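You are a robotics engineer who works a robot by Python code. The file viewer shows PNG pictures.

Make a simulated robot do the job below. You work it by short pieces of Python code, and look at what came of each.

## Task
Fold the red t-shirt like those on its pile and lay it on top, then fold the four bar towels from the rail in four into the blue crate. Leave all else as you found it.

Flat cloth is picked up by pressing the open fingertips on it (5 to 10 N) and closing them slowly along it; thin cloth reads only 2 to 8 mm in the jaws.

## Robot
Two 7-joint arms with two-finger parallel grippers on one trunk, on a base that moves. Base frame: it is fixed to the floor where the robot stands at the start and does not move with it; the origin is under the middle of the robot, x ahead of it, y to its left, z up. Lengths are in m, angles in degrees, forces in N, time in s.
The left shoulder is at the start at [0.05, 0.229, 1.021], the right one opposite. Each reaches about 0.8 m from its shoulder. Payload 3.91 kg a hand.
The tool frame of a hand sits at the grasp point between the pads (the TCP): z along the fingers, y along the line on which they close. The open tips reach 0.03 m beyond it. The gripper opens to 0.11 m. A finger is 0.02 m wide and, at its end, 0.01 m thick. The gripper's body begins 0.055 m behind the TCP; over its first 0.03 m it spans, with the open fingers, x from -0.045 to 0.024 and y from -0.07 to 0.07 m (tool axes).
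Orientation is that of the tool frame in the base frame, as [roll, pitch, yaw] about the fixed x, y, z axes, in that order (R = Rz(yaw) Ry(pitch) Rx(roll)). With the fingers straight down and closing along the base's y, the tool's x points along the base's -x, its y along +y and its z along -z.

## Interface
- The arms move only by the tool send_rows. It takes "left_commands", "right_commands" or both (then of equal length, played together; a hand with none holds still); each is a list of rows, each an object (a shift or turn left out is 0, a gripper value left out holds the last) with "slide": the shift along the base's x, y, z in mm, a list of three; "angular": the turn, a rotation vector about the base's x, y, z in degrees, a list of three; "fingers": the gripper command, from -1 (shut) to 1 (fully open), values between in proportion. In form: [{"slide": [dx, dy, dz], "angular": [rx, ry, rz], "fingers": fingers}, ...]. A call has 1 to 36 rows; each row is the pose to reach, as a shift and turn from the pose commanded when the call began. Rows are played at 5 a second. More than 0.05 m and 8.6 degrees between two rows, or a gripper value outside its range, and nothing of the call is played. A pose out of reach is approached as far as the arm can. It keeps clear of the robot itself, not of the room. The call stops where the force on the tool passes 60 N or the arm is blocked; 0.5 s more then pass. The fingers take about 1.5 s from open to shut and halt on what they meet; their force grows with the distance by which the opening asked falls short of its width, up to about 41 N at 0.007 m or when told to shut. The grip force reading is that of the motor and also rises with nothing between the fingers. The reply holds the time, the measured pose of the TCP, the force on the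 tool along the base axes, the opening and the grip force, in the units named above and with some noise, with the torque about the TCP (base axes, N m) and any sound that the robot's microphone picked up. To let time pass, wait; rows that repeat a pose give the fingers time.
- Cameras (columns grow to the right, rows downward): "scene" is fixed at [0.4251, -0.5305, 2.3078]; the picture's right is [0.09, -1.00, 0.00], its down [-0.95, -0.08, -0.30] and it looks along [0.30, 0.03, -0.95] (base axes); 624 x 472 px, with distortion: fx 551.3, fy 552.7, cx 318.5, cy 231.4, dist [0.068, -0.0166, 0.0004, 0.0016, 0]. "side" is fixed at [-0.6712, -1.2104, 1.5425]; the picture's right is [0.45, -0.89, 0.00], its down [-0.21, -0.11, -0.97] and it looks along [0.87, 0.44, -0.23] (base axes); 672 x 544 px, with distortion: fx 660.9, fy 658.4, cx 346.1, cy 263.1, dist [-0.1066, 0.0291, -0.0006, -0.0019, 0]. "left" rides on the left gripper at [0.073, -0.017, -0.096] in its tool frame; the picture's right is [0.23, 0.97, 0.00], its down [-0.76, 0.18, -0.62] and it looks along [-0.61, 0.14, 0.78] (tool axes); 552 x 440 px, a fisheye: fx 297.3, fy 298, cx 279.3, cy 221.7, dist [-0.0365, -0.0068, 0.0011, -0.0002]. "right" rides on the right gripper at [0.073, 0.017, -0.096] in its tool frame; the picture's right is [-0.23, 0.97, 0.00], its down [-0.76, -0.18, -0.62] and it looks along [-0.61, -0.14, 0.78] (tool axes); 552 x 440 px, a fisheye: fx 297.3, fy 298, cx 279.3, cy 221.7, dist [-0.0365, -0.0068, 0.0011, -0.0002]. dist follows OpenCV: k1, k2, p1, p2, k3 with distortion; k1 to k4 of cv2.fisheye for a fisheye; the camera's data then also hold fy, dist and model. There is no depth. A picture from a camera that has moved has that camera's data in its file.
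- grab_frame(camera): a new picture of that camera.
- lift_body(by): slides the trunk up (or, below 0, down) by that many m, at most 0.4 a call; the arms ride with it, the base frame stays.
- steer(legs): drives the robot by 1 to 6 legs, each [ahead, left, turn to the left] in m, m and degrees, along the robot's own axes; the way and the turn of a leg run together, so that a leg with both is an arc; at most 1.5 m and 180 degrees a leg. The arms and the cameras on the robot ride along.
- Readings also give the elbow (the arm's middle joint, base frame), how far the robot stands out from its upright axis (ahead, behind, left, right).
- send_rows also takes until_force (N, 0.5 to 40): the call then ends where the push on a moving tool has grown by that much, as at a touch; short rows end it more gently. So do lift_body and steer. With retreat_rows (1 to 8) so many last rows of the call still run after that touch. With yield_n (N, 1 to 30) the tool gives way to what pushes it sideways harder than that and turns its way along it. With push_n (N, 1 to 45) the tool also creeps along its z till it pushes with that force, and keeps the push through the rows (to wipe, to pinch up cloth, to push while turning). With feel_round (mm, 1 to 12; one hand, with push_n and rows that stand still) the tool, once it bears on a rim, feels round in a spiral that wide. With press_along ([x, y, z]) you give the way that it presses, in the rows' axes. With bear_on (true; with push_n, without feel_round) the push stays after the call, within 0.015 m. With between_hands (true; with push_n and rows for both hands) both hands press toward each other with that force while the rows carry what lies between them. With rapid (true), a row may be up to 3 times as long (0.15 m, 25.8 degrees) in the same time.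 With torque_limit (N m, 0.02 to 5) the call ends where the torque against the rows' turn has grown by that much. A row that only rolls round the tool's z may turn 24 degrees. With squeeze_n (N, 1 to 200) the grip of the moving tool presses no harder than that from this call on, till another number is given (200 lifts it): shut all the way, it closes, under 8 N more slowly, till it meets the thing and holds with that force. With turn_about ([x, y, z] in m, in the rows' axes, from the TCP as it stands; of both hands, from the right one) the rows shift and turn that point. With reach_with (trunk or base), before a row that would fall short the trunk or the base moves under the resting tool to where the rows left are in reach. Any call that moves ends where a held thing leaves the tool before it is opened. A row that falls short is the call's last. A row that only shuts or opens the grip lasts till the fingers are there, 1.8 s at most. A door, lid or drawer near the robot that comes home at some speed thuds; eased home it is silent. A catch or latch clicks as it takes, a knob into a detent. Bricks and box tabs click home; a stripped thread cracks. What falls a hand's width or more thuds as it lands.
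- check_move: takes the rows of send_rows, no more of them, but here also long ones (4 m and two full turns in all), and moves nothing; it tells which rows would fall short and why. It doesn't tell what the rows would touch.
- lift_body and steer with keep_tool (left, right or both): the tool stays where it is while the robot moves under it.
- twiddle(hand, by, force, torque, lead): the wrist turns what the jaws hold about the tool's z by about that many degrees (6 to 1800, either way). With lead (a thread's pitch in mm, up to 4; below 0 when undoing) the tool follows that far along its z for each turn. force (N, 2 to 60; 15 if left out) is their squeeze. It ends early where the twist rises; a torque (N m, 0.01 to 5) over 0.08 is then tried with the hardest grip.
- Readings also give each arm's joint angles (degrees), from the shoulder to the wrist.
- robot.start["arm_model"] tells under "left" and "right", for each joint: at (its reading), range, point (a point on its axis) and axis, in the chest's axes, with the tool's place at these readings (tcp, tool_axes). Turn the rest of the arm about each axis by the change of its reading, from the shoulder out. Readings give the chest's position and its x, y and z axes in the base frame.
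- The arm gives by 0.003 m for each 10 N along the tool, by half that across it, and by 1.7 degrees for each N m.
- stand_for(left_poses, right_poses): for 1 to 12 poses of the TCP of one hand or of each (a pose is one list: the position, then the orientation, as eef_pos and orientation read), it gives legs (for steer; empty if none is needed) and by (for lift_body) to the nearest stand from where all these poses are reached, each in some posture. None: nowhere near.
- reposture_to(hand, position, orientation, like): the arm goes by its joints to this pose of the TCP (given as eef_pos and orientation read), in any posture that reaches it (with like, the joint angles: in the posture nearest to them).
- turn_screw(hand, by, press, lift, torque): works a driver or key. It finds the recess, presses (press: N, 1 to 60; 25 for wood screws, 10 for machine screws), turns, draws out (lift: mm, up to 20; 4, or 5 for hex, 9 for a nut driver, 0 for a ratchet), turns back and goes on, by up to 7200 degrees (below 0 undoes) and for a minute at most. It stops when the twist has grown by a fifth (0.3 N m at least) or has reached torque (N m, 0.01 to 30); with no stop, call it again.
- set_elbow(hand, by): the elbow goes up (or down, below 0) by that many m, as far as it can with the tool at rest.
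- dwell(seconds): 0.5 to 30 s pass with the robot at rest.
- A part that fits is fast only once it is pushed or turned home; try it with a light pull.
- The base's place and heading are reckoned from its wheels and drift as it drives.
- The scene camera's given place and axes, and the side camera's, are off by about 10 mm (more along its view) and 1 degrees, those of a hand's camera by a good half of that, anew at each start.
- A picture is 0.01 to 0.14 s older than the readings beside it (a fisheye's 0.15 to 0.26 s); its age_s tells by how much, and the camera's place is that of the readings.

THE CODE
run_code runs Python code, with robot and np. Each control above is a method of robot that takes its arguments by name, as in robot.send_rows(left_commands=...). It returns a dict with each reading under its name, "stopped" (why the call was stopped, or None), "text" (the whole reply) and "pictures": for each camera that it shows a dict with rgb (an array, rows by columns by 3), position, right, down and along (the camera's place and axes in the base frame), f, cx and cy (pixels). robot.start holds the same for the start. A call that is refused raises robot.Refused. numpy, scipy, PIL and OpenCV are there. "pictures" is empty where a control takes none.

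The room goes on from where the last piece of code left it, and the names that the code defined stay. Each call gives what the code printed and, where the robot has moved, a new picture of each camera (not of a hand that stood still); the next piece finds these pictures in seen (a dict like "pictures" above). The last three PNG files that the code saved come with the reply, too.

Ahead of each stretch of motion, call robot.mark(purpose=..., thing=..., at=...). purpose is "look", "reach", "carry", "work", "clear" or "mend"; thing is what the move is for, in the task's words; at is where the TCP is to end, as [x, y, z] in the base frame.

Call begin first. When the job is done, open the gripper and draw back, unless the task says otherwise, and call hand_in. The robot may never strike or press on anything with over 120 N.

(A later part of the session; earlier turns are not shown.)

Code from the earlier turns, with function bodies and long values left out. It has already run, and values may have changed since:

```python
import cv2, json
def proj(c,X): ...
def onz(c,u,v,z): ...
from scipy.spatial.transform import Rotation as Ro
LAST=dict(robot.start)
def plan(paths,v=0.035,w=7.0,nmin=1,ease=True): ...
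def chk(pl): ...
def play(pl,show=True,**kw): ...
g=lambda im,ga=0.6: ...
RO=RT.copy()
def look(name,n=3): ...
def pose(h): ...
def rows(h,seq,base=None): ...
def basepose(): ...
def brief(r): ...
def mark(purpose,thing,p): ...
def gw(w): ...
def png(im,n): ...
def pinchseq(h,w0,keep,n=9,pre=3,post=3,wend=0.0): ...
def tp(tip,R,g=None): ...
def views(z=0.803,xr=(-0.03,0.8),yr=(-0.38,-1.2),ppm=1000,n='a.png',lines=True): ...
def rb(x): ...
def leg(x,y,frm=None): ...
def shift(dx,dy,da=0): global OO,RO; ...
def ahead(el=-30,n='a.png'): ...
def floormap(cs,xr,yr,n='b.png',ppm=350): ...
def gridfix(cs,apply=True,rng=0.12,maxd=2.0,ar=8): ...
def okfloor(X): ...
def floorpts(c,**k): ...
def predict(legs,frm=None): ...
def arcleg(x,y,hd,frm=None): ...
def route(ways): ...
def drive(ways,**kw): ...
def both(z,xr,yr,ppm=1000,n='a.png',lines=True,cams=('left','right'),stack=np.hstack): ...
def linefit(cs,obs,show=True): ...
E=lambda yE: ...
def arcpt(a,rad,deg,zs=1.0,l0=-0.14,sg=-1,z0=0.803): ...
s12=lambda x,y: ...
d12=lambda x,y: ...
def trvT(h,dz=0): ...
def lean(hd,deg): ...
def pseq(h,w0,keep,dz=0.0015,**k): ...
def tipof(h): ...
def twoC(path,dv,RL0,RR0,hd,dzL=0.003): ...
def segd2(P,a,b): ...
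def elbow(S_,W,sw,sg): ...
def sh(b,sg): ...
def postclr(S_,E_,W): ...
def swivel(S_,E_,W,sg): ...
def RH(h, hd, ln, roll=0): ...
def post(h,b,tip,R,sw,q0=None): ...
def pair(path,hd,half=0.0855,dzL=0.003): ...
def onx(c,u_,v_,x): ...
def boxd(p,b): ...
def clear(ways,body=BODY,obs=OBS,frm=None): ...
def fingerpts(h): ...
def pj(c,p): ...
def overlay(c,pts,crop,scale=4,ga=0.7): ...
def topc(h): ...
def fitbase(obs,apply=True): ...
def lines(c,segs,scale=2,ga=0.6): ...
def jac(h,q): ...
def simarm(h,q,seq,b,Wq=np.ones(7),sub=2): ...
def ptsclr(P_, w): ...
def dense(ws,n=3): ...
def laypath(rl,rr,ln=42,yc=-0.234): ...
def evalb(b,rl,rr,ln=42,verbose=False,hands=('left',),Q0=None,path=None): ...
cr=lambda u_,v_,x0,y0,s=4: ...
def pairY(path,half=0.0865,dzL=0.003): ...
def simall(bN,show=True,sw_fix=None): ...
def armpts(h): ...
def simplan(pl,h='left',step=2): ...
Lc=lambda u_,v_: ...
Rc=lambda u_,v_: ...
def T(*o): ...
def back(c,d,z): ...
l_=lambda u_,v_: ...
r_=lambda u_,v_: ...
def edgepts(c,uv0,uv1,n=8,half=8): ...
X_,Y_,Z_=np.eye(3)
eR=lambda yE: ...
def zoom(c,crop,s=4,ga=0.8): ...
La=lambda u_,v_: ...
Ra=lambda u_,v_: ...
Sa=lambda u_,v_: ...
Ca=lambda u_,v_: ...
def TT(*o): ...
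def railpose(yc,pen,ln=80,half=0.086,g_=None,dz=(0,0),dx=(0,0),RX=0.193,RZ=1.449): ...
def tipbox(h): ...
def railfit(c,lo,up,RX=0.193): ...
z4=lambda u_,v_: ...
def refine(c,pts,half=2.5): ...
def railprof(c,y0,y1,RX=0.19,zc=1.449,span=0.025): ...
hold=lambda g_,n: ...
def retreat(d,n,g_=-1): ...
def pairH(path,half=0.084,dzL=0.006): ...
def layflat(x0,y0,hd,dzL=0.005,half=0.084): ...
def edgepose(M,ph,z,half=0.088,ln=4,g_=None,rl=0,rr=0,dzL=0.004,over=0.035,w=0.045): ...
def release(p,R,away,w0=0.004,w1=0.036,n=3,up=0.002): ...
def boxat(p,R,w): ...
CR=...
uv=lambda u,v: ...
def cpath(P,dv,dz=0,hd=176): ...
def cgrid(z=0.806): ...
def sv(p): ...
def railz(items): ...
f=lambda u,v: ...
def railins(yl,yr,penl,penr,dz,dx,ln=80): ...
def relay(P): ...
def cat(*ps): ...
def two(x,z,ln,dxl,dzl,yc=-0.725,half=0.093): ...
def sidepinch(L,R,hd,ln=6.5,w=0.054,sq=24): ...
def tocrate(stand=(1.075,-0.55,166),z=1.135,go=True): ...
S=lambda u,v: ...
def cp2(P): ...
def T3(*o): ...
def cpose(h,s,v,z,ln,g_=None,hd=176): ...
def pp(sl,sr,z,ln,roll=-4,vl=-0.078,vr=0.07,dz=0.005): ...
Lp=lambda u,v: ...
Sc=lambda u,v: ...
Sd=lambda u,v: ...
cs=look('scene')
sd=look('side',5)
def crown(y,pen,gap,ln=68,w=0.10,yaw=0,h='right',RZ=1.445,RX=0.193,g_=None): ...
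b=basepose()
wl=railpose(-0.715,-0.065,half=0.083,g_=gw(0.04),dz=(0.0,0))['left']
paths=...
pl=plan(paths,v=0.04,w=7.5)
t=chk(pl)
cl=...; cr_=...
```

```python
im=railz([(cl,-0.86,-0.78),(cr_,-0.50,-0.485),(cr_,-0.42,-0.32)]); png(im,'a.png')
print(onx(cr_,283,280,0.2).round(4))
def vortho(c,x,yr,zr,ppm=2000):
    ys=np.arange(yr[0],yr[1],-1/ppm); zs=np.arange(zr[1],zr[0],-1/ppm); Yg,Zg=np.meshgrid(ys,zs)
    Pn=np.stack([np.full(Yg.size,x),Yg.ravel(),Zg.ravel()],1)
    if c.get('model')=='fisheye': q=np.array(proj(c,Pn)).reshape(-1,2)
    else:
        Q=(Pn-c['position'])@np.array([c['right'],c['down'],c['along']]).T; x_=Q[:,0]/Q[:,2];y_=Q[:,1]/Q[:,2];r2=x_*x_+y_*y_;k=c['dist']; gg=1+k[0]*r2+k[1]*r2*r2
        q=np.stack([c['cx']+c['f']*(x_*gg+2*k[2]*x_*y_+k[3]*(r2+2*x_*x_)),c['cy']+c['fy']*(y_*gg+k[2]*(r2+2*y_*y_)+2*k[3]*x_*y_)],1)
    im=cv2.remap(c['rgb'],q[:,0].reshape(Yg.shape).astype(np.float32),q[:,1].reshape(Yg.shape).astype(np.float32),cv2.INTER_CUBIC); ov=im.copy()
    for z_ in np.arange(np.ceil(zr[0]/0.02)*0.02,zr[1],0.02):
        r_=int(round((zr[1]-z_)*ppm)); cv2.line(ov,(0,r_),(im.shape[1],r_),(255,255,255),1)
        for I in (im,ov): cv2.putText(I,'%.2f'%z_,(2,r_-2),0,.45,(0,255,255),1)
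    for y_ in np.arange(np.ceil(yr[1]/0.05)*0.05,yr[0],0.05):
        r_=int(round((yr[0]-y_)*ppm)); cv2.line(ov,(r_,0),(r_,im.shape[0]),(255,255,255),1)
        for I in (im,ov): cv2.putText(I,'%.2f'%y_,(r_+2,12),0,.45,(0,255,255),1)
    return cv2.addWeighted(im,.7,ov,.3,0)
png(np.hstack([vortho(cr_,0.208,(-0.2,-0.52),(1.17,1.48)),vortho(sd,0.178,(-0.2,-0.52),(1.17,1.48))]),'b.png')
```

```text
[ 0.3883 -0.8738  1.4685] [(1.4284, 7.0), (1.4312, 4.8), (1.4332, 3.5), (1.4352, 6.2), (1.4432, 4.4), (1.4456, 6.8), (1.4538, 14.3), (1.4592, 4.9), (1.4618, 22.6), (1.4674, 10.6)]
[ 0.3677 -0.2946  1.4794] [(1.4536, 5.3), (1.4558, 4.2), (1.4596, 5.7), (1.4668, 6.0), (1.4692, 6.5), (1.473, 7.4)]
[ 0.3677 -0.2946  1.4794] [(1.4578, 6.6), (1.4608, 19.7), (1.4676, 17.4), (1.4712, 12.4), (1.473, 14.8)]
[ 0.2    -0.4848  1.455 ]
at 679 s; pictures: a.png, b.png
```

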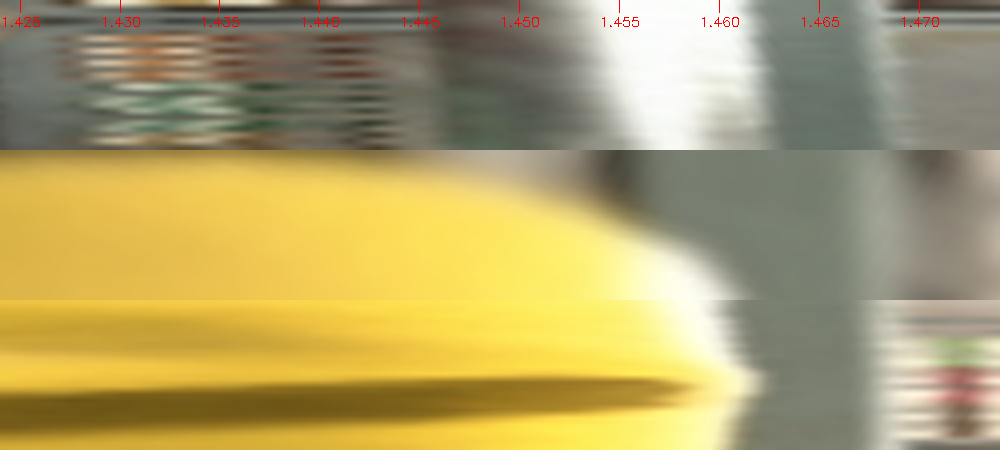

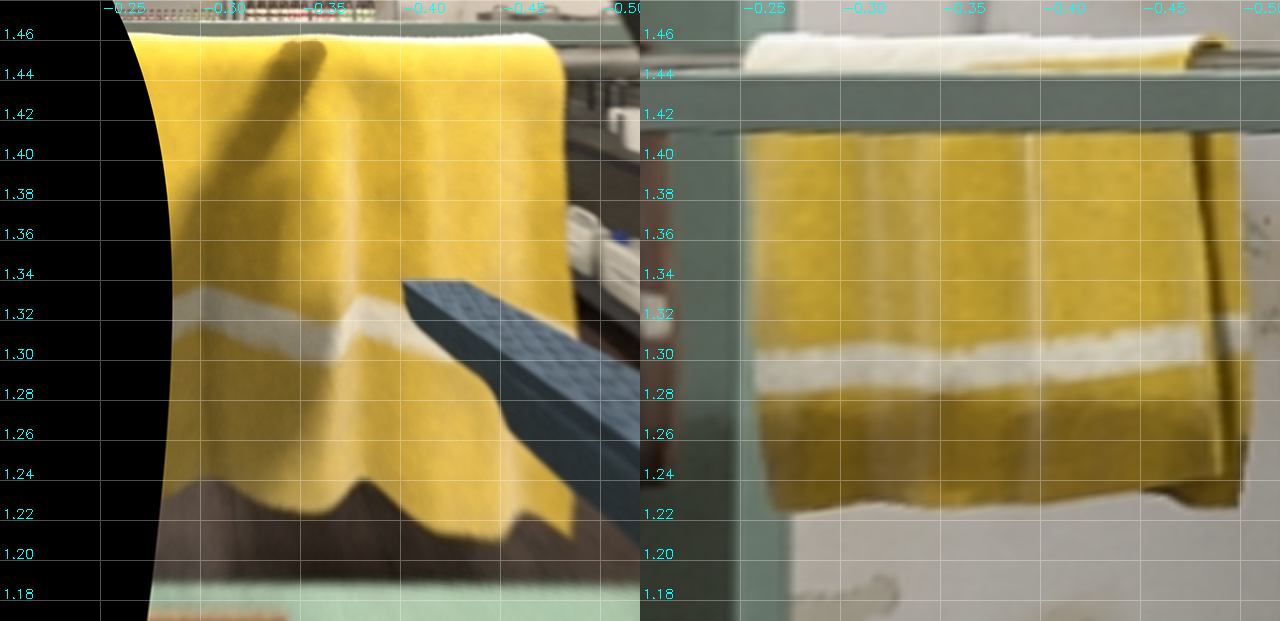

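```python
mark('work','yellow bar towel',crown(-0.66,0.015,0)[0])
pl=plan({'right':[crown(-0.372,0.0,0.009,68,RZ=1.448),crown(-0.375,0.030,0.004,68,RZ=1.448)]},v=0.018)
r=play(pl)
NP=np.array([-np.cos(np.radians(68)),0,np.sin(np.radians(68))])
if not r['stopped']:
    p,R=pose('right')
    ds=np.cumsum([0,0,0,0,0.003,0.008,0.013,0.016,0.016,0.013,0.008,0.003])
    r=play({'right':[(p-Y_*d,R,None) for d in ds]},push_n=3,press_along=[float(x) for x in RO@(-NP)])
    p2,_=pose('right'); print('crept',(p2-p)@NP,(p2-p)@R[:,2])
cr_=look('right'); sd=look('side',4); cs=look('scene')
png(np.hstack([vortho(cr_,0.208,(-0.25,-0.62),(1.17,1.48),1600),vortho(sd,0.178,(-0.25,-0.62),(1.17,1.48),1600)]),'b.png'); png(zoom(cs,(280,140,520,310),4),'a.png')
```

```text
t=681.2 stop=None
 l T[ 0.2866 -0.7987  1.4681] rpyT[100.    0.  -89.9] F[ 0.4 -0.3 -1.4] w=0.0399 gf=0.1 elbT[ 0.63 -1.04  1.4 ] q[114, 25, -86, 79, 39, -66, -25]
 r T[ 0.2061 -0.3747  1.4174] rpyT[-111.7   -0.1   89.9] F[ 3.  -0.1 -2.6] w=0.1002 gf=0.0 elbT[ 0.66 -0.34  1.39] q[111, 27, -91, 40, 80, -43, -74]
 baseT [  0.961  -0.71  176.926   1.285] out [0.82, 0.3, 0.41, 0.41]
 right joints allow a turn about the tool's z of: [250.0, -90.0] | stops so far: 2
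t=684.3 stop=None
 l T[ 0.2871 -0.7985  1.4684] rpyT[100.    0.  -89.9] F[ 0.5 -0.3 -1.3] w=0.0399 gf=0.2 elbT[ 0.63 -1.04  1.4 ] q[114, 25, -86, 79, 39, -66, -25]
 r T[ 0.2111 -0.4523  1.4093] rpyT[-111.2    0.2   90. ] F[0.9 2.3 3.1] w=0.1008 gf=3.4 elbT[ 0.66 -0.35  1.39] q[111, 24, -93, 50, 69, -44, -56]
 baseT [  0.961  -0.71  176.92    1.285] out [0.81, 0.3, 0.41, 0.4]
 right joints allow a turn about the tool's z of: [240.0, -120.0] | stops so far: 2
crept -0.00938327502786156 -0.001806628542044761
at 685 s; pictures: scene, right, side, b.png, a.png
```

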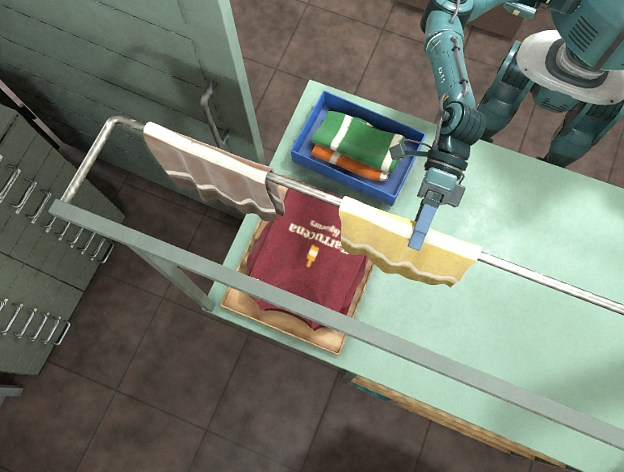

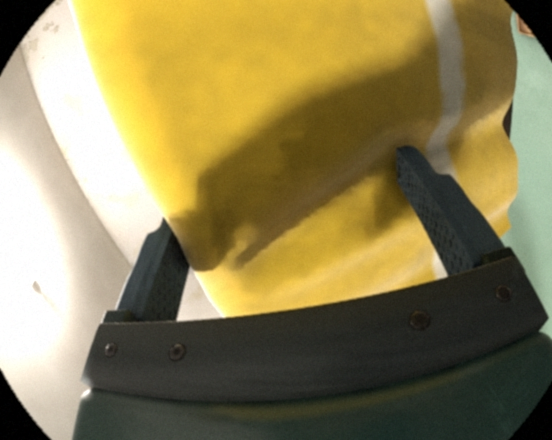

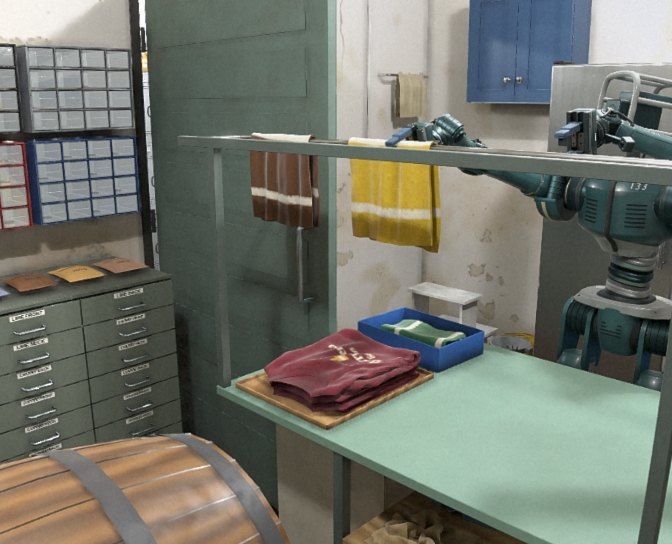

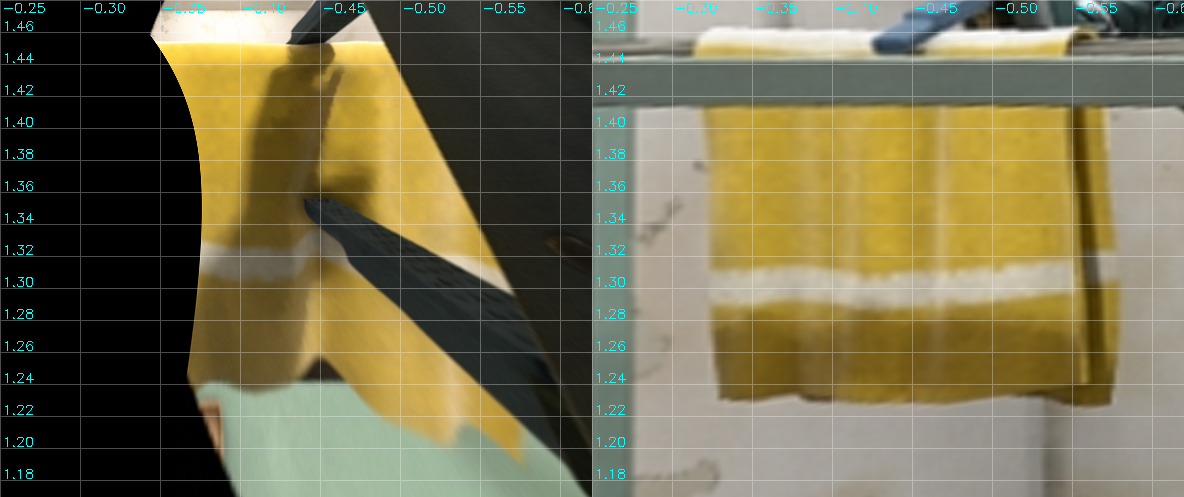

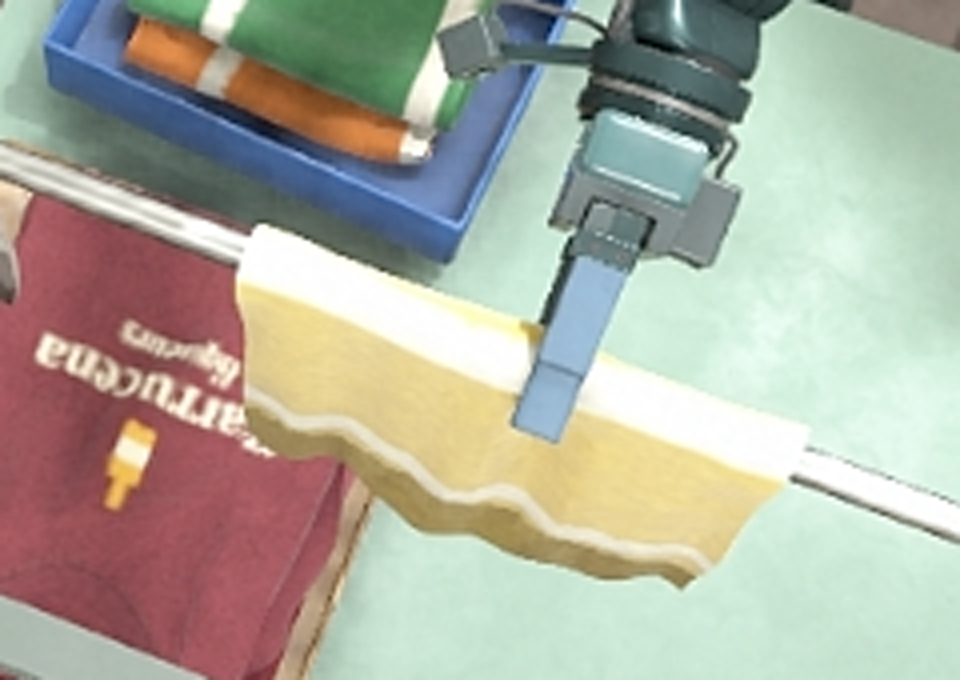

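```python
p,R=pose('right')
vel=np.array([0.004,0.010,0.016]+[0.021]*8+[0.016,0.010,0.004]); ds=np.cumsum(vel)*0.228/vel.sum()
dr=np.clip((ds/0.228-0.3)/0.65,0,1)*0.013
seq={'right':[(p-Y_*d-R[:,2]*e,R,None) for d,e in zip(ds,dr)]}
print(chk(seq))
r=play(seq,push_n=2,press_along=[float(x) for x in RO@(-NP)])
p2,_=pose('right'); print('crept',(p2-p)@NP,(p2-p)@R[:,2])
cr_=look('right'); cl=look('left'); sd=look('side',4); cs=look('scene')
png(np.hstack([vortho(cl,0.208,(-0.5,-0.84),(1.17,1.48),1600),vortho(sd,0.178,(-0.5,-0.84),(1.17,1.48),1600)]),'b.png'); png(zoom(cs,(400,180,624,340),4),'a.png')
```

```text
every row is in reach
t=688.2 stop=None
 l T[ 0.2869 -0.7984  1.4683] rpyT[100.    0.  -89.9] F[ 0.4 -0.3 -1.5] w=0.0399 gf=0.0 elbT[ 0.63 -1.04  1.4 ] q[114, 25, -86, 79, 39, -66, -25]
 r T[ 0.2237 -0.6799  1.4121] rpyT[-111.4    0.1   89.9] F[0.9 2.  2.4] w=0.1005 gf=2.6 elbT[ 0.63 -0.51  1.4 ] q[111, -5, -91, 35, 58, -54, -40]
 baseT [  0.961  -0.71  176.92    1.285] out [0.79, 0.3, 0.41, 0.3]
 right joints allow a turn about the tool's z of: [220.0, -130.0] | stops so far: 2
crept -0.002117544892812598 -0.012397660785884529
at 689 s; pictures: scene, right, side, b.png, a.png
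```

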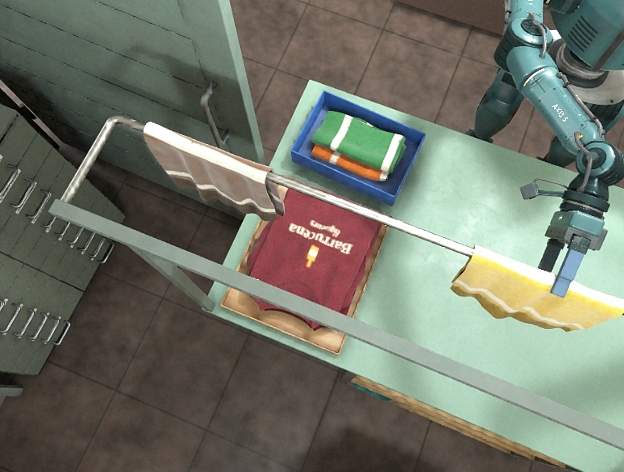

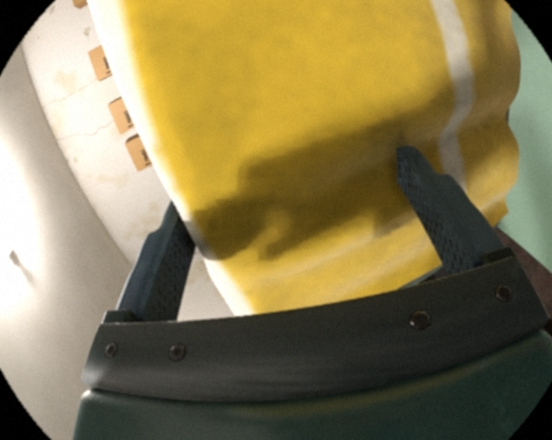

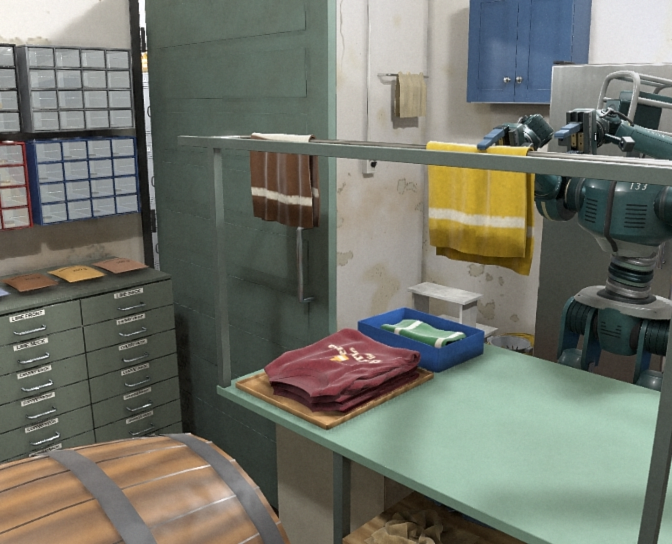

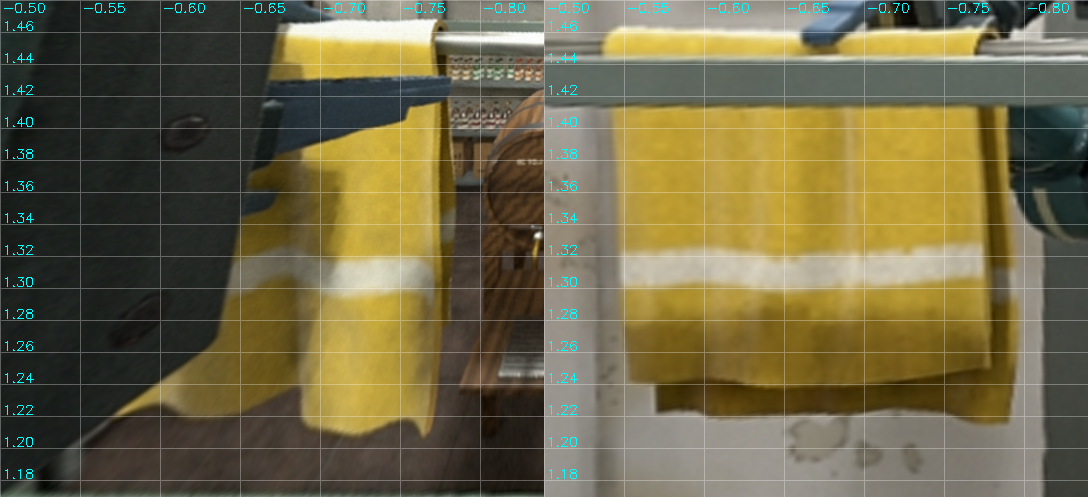

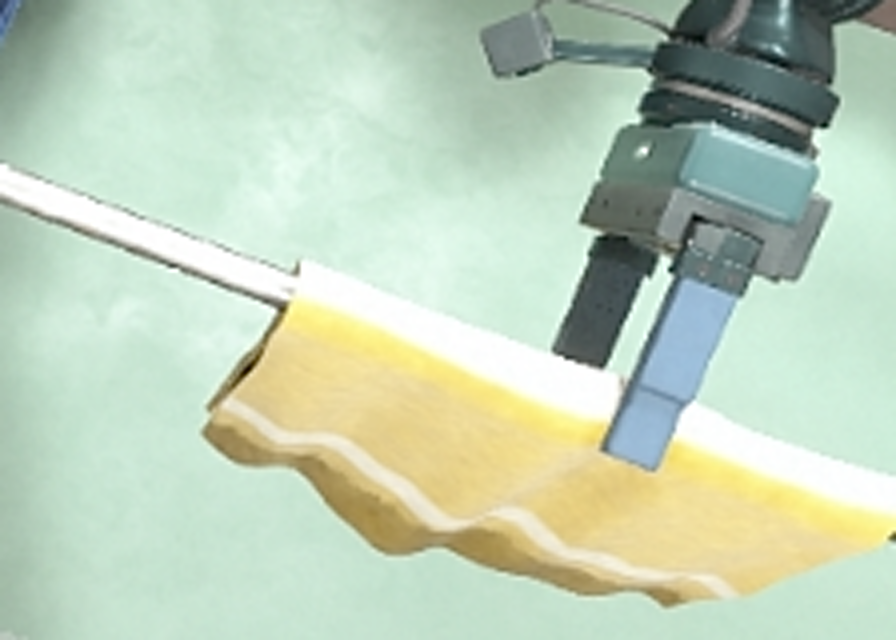

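```python
p,R=pose('right'); pL,RL=pose('left')
rp=railpose(-0.656,-0.045,half=0.083,g_=gw(0.04),dz=(0.004,-0.002))
paths={'right':[(p+NP*0.009-R[:,2]*0.004,R,None),(p+NP*0.016-R[:,2]*0.055+Y_*0.02,RH('right',180,71),gw(0.09)),rp['right']],
       'left':[(pL,RL,None),(pL+Y_*0.008,RL,None),rp['left']]}
pl=plan(paths,v=0.025); t=chk(pl); print(len(pl['left']),t)
for p_,R_,g_ in pl['right']: print((p_+0.03*R_[:,2]).round(3),g_)
if t.startswith('every'):
    mark('reach','yellow bar towel',[0.21,-0.656,1.452])
    r=play(pl)
    cl=look('left');cr_=look('right'); sd=look('side',4)
    png(np.hstack([g(cl['rgb'],0.8),g(cr_['rgb'],0.8)]),'a.png')
    png(railz([(cl,-0.83,-0.79),(cr_,-0.525,-0.49),(cl,-0.76,-0.72),(cr_,-0.60,-0.56)]),'b.png')
    png(np.hstack([vortho(cl,0.206,(-0.5,-0.84),(1.17,1.48),1500),vortho(cr_,0.206,(-0.5,-0.84),(1.17,1.48),1500),vortho(sd,0.178,(-0.5,-0.84),(1.17,1.48),1500)]),'c.png')
```

```text
7 every row is in reach
[ 0.196 -0.68   1.413] 0.6363636363636362
[ 0.218 -0.674  1.427] 0.6363636363636362
[ 0.24  -0.661  1.437] 0.6363636363636362
[ 0.24  -0.643  1.444] -0.2727272727272727
[ 0.239 -0.618  1.45 ] -0.2727272727272727
[ 0.238 -0.589  1.454] -0.2727272727272727
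[ 0.237 -0.573  1.455] -0.2727272727272727
t=691.1 stop=None
 l T[ 0.2663 -0.7396  1.4659] rpyT[100.    0.  -89.9] F[ 0.7 -0.3 -1.4] w=0.0399 gf=0.0 elbT[ 0.61 -0.98  1.4 ] q[113, 14, -86, 67, 37, -65, -24]
 r T[ 0.267  -0.5754  1.4568] rpyT[-100.4   -0.1   90. ] F[ 3.2 -0.1 -3.3] w=0.0399 gf=0.1 elbT[ 0.66 -0.37  1.41] q[115, 21, -92, 70, 45, -54, -26]
 baseT [  0.961  -0.71  176.92    1.285] out [0.74, 0.3, 0.35, 0.39]
 left joints allow a turn about the tool's z of: [170.0, -250.0] | right joints allow a turn about the tool's z of: [260.0, -170.0] | stops so far: 2
[ 0.3683 -0.8147  1.4656] [(1.4284, 16.9), (1.4316, 10.3), (1.434, 9.3), (1.4368, 11.8), (1.4422, 9.8), (1.4442, 3.4), (1.4506, 19.1), (1.4584, 33.3), (1.465, 16.8), (1.4724, 2.7)]
[ 0.3566 -0.5035  1.4629] [(1.4258, 11.4), (1.4274, 5.0), (1.4306, 4.8), (1.434, 3.4), (1.4358, 4.6), (1.444, 18.4), (1.4522, 33.2), (1.4584, 16.6), (1.4692, 4.1)]
[ 0.3683 -0.8147  1.4656] [(1.4472, 4.8), (1.4596, 9.8), (1.466, 25.1)]
[ 0.3566 -0.5035  1.4629] [(1.4424, 5.6), (1.4478, 7.6), (1.459, 17.7), (1.4634, 2.2), (1.467, 2.6), (1.4694, 2.0), (1.4734, 8.5)]
at 691 s; pictures: scene, right, left, side, a.png, b.png, c.png
```

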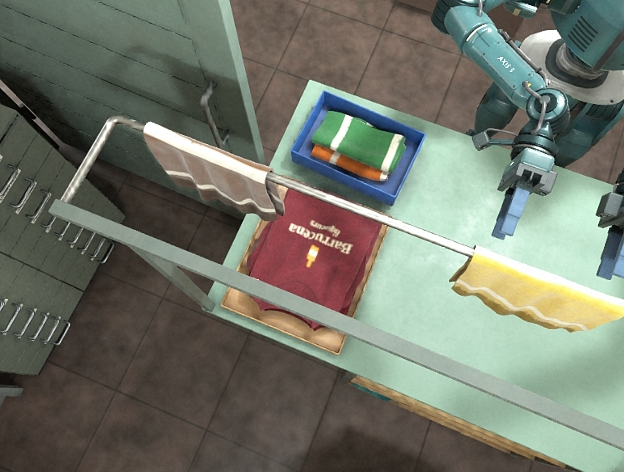

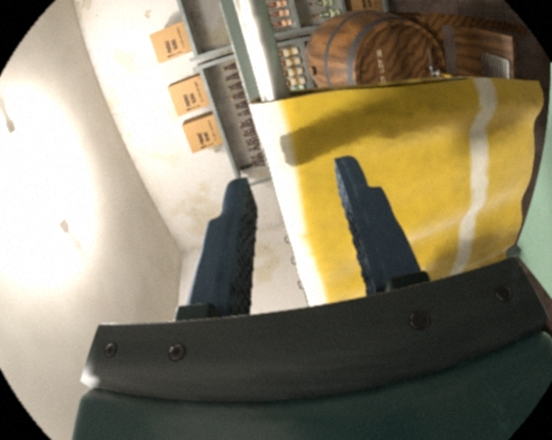

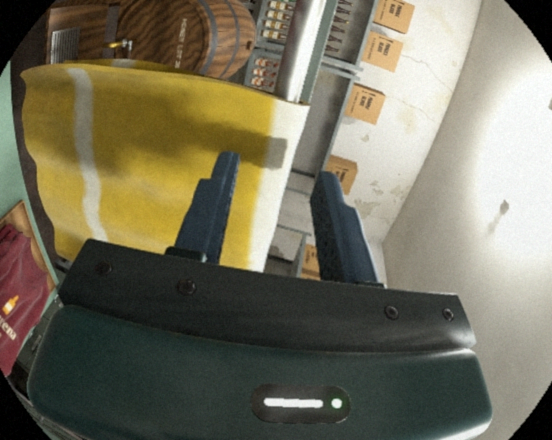

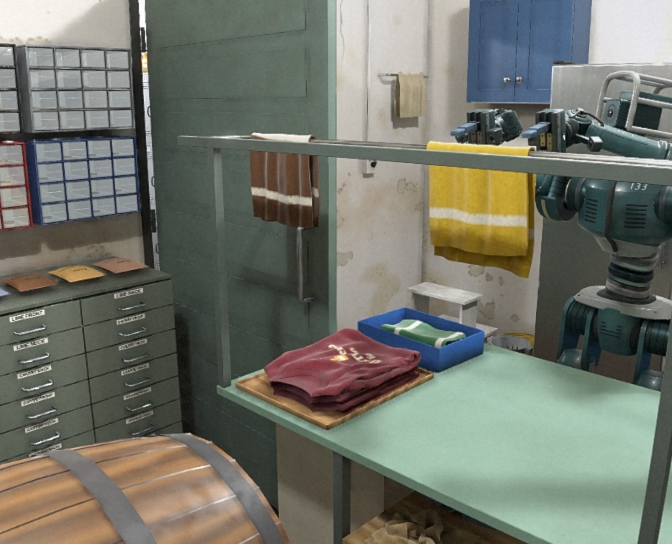

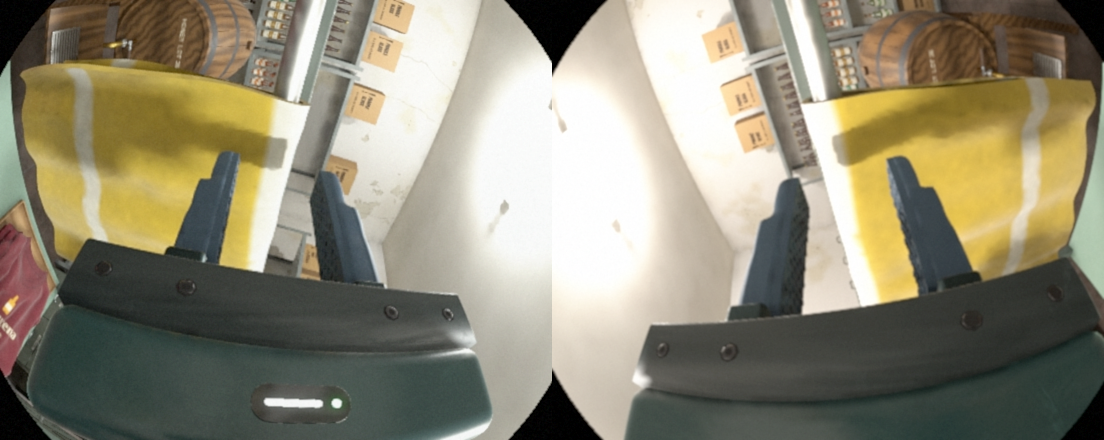

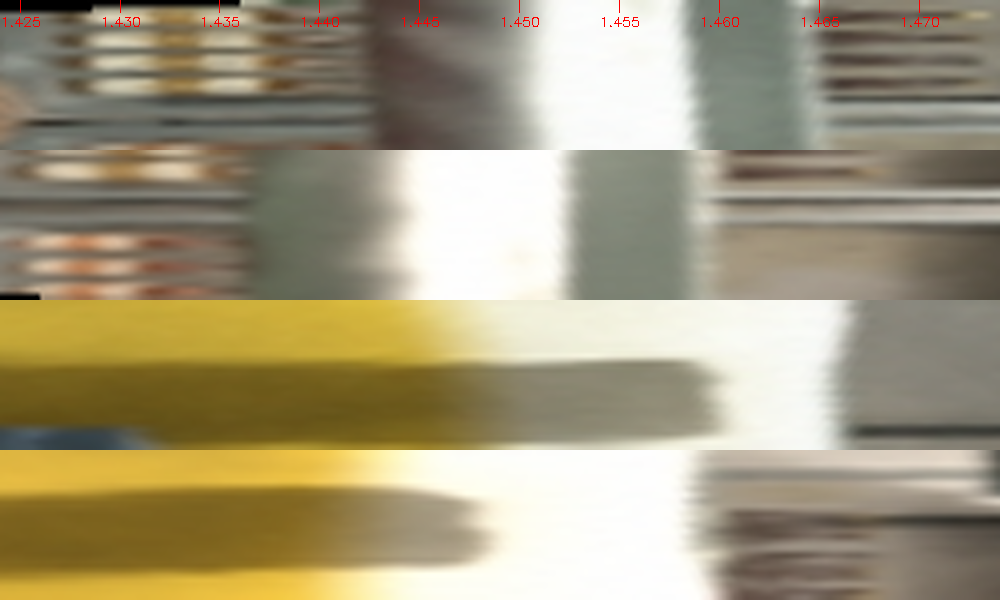

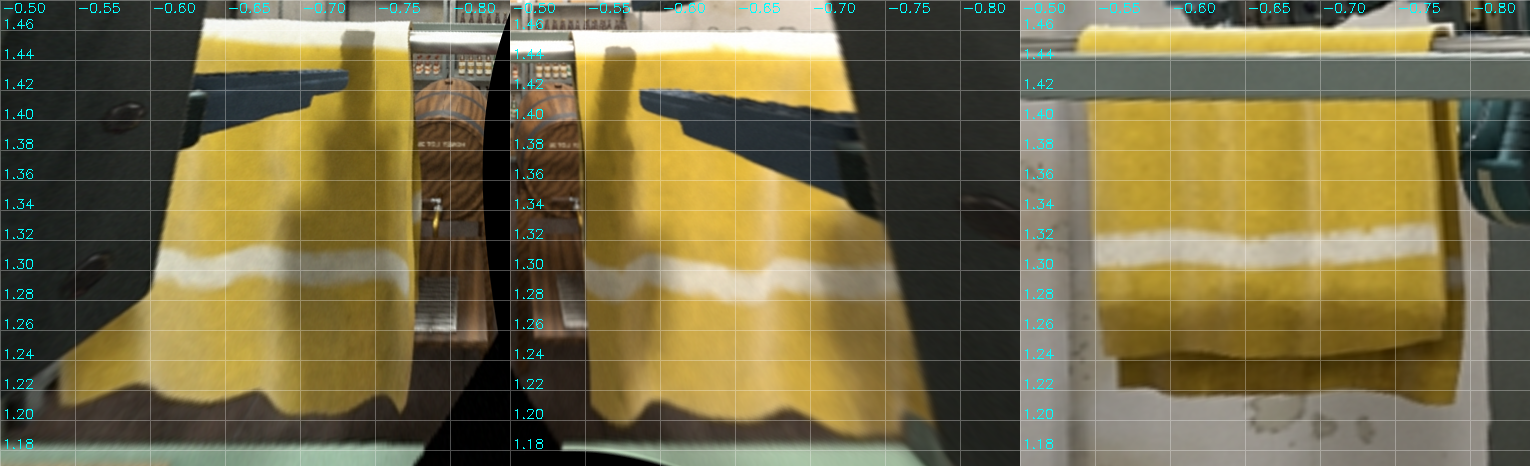

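```python
ri=railins(-0.741,-0.574,0.015,0.018,dz=(0.003,-0.0035),dx=(0.001,-0.002))
r=play(plan({h:[ri[h]] for h in ri},v=0.008),until_force=7)
if not r['stopped']:
    r=play(hold(-1,3),squeeze_n=10)
    cl=look('left');cr_=look('right'); png(np.hstack([g(cl['rgb'],0.8),g(cr_['rgb'],0.8)]),'a.png')
    if min(r['left_gripper_width'],r['right_gripper_width'])>0.018:
        mark('carry','yellow bar towel',[0.45,-0.735,1.1])
        r=play(retreat(0.017+0.026,19))
        cl=look('left');cr_=look('right'); png(np.hstack([g(cl['rgb'],0.8),g(cr_['rgb'],0.8)]),'b.png')
        sd=look('side',4); png(vortho(sd,0.178,(-0.5,-0.84),(1.15,1.5),2000),'c.png')
```

```text
t=694.2 stop=None
 l T[ 0.2093 -0.7412  1.4546] rpyT[100.    0.1 -90.4] F[ 1.1 -0.  -1.6] w=0.0399 gf=0.1 elbT[ 0.61 -0.93  1.39] q[110, 6, -85, 47, 38, -54, -32]
 r T[ 0.2027 -0.5742  1.4473] rpyT[-100.1   -0.2   90. ] F[ 3.7  0.  -2.8] w=0.0399 gf=0.0 elbT[ 0.64 -0.43  1.39] q[111, 10, -91, 47, 48, -43, -37]
 baseT [  0.961  -0.71  176.92    1.285] out [0.8, 0.3, 0.31, 0.33]
 left joints allow a turn about the tool's z of: [150.0, -250.0] | right joints allow a turn about the tool's z of: [260.0, -150.0] | stops so far: 2
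t=697.4 stop=None
 l T[ 0.2085 -0.7412  1.4544] rpyT[100.1   0.2 -90.4] F[ 1.5 -0.6 -1.2] w=0.0219 gf=7.4 elbT[ 0.61 -0.93  1.39] q[110, 6, -85, 47, 38, -53, -32]
 r T[ 0.2029 -0.5741  1.4463] rpyT[-100.1   -0.    90. ] F[ 5.6 -0.  -5.1] w=0.0216 gf=8.5 elbT[ 0.64 -0.43  1.4 ] q[112, 11, -93, 47, 49, -42, -35]
 baseT [  0.96   -0.71  176.926   1.285] out [0.8, 0.3, 0.31, 0.33]
 left joints allow a turn about the tool's z of: [150.0, -250.0] | right joints allow a turn about the tool's z of: [260.0, -150.0] | stops so far: 2
t=701.8 stop=None
 l T[ 0.251  -0.7414  1.4621] rpyT[100.    0.1 -90.4] F[ 0.5 -0.5 -1.9] w=0.0069 gf=6.3 elbT[ 0.61 -0.97  1.4 ] q[112, 13, -86, 63, 38, -62, -26]
 r T[ 0.2452 -0.5742  1.4547] rpyT[-99.6  -0.2  90.1] F[ 2.8 -0.4 -3.2] w=0.0060 gf=11.7 elbT[ 0.65 -0.39  1.41] q[114, 18, -93, 64, 45, -50, -28]
 baseT [  0.96   -0.71  176.926   1.285] out [0.75, 0.3, 0.34, 0.38]
 left joints allow a turn about the tool's z of: [160.0, -250.0] | right joints allow a turn about the tool's z of: [260.0, -170.0] | stops so far: 2
at 703 s; pictures: scene, right, left, side, a.png, b.png, c.png
```

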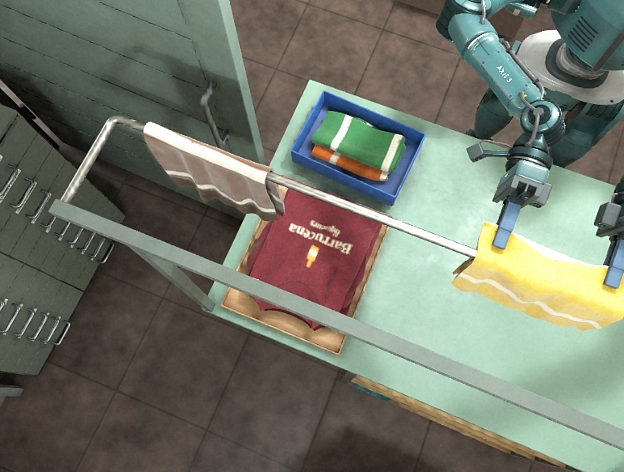

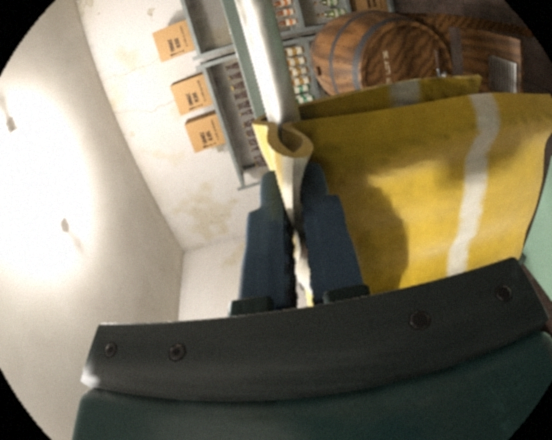

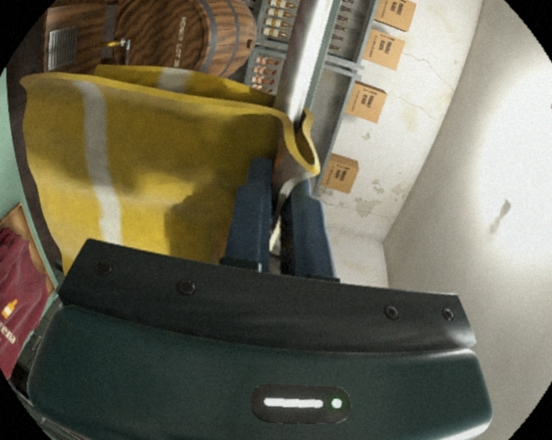

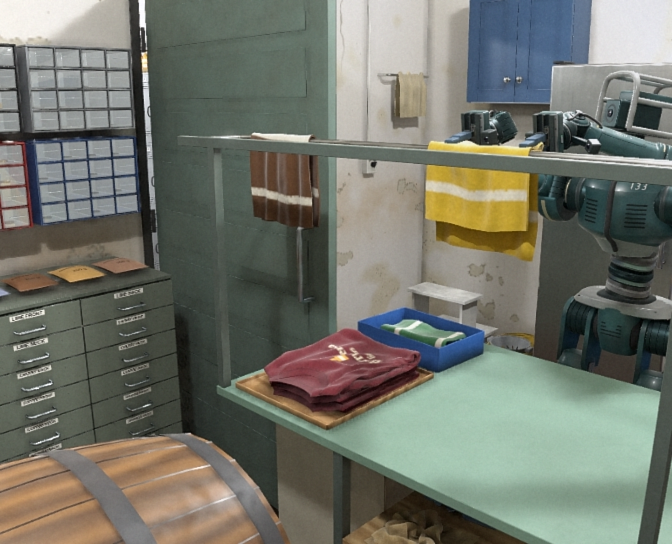

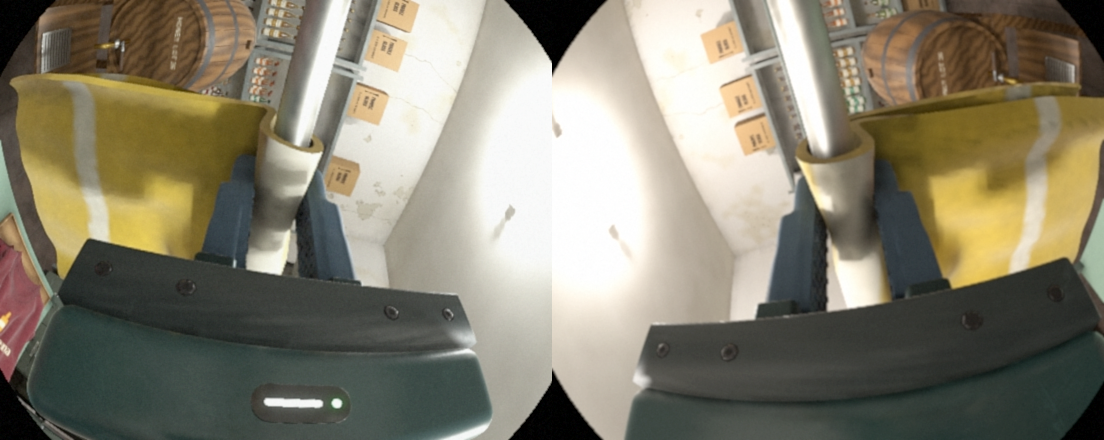

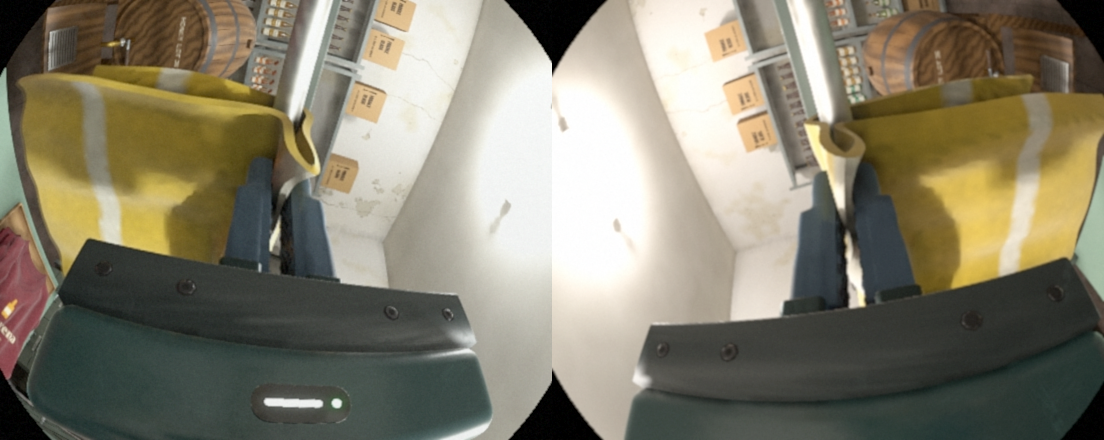

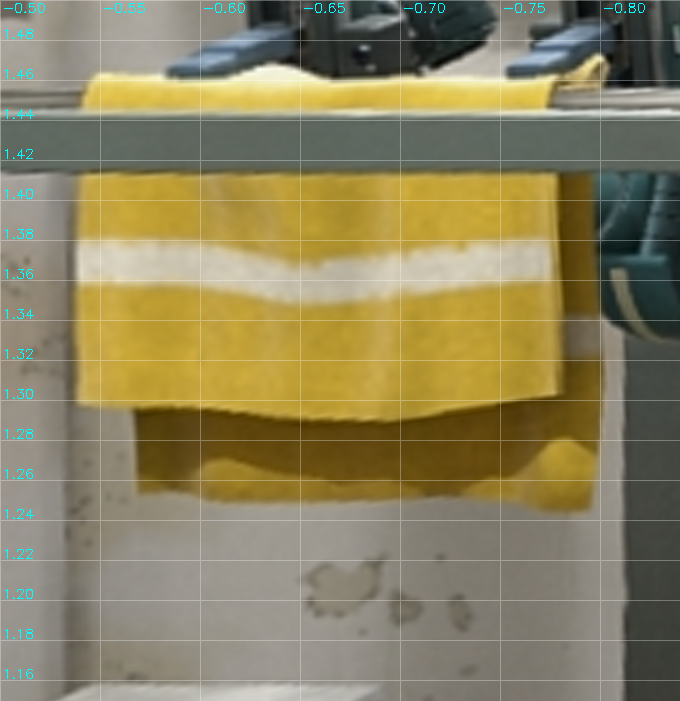

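```python
y=-0.6578
path=[(np.array([0.31,y,1.425]),80,None,180),(np.array([0.42,y-0.01,1.34]),78,None,180),(np.array([0.44,-0.715,1.20]),68,None,180),(np.array([0.43,-0.735,1.08]),55,None,179)]
pl=plan(pairH(path,0.0825,0.006),v=0.028,w=6); t=chk(pl); print(len(pl['left']),t)
if t.startswith('every'):
    r=play(pl,squeeze_n=18)
    cl=look('left');cr_=look('right'); sd=look('side',4); cs=look('scene')
    png(np.hstack([g(cl['rgb'],0.8),g(cr_['rgb'],0.8)]),'a.png')
    png(vortho(sd,0.42,(-0.56,-0.92),(0.78,1.14),2200),'c.png')
    u3=np.array(pj(cs,np.array([0.42,-0.735,0.97]))).ravel().astype(int); png(zoom(cs,(u3[0]-85,u3[1]-70,min(624,u3[0]+85),u3[1]+70),5),'b.png')
```

```text
20 every row is in reach
t=707.9 stop=None
 l T[ 0.4531 -0.8183  1.1029] rpyT[125.2  -0.1 -90.8] F[ 0.7 -0.8 -1. ] w=0.0054 gf=17.6 elbT[ 0.64 -1.11  1.28] q[89, 41, -104, 124, 25, -80, 8]
 r T[ 0.456  -0.6527  1.0975] rpyT[-125.2    0.2   89.2] F[ 2.7  0.2 -2.7] w=0.0057 gf=14.3 elbT[ 0.63 -0.37  1.29] q[92, 22, -108, 114, 30, -81, 14]
 baseT [  0.961  -0.71  176.92    1.285] out [0.54, 0.3, 0.48, 0.39]
 left joints allow a turn about the tool's z of: [210.0, -240.0] | right joints allow a turn about the tool's z of: [230.0, -220.0] | stops so far: 2
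at 710 s; pictures: scene, right, left, side, a.png, c.png, b.png
```

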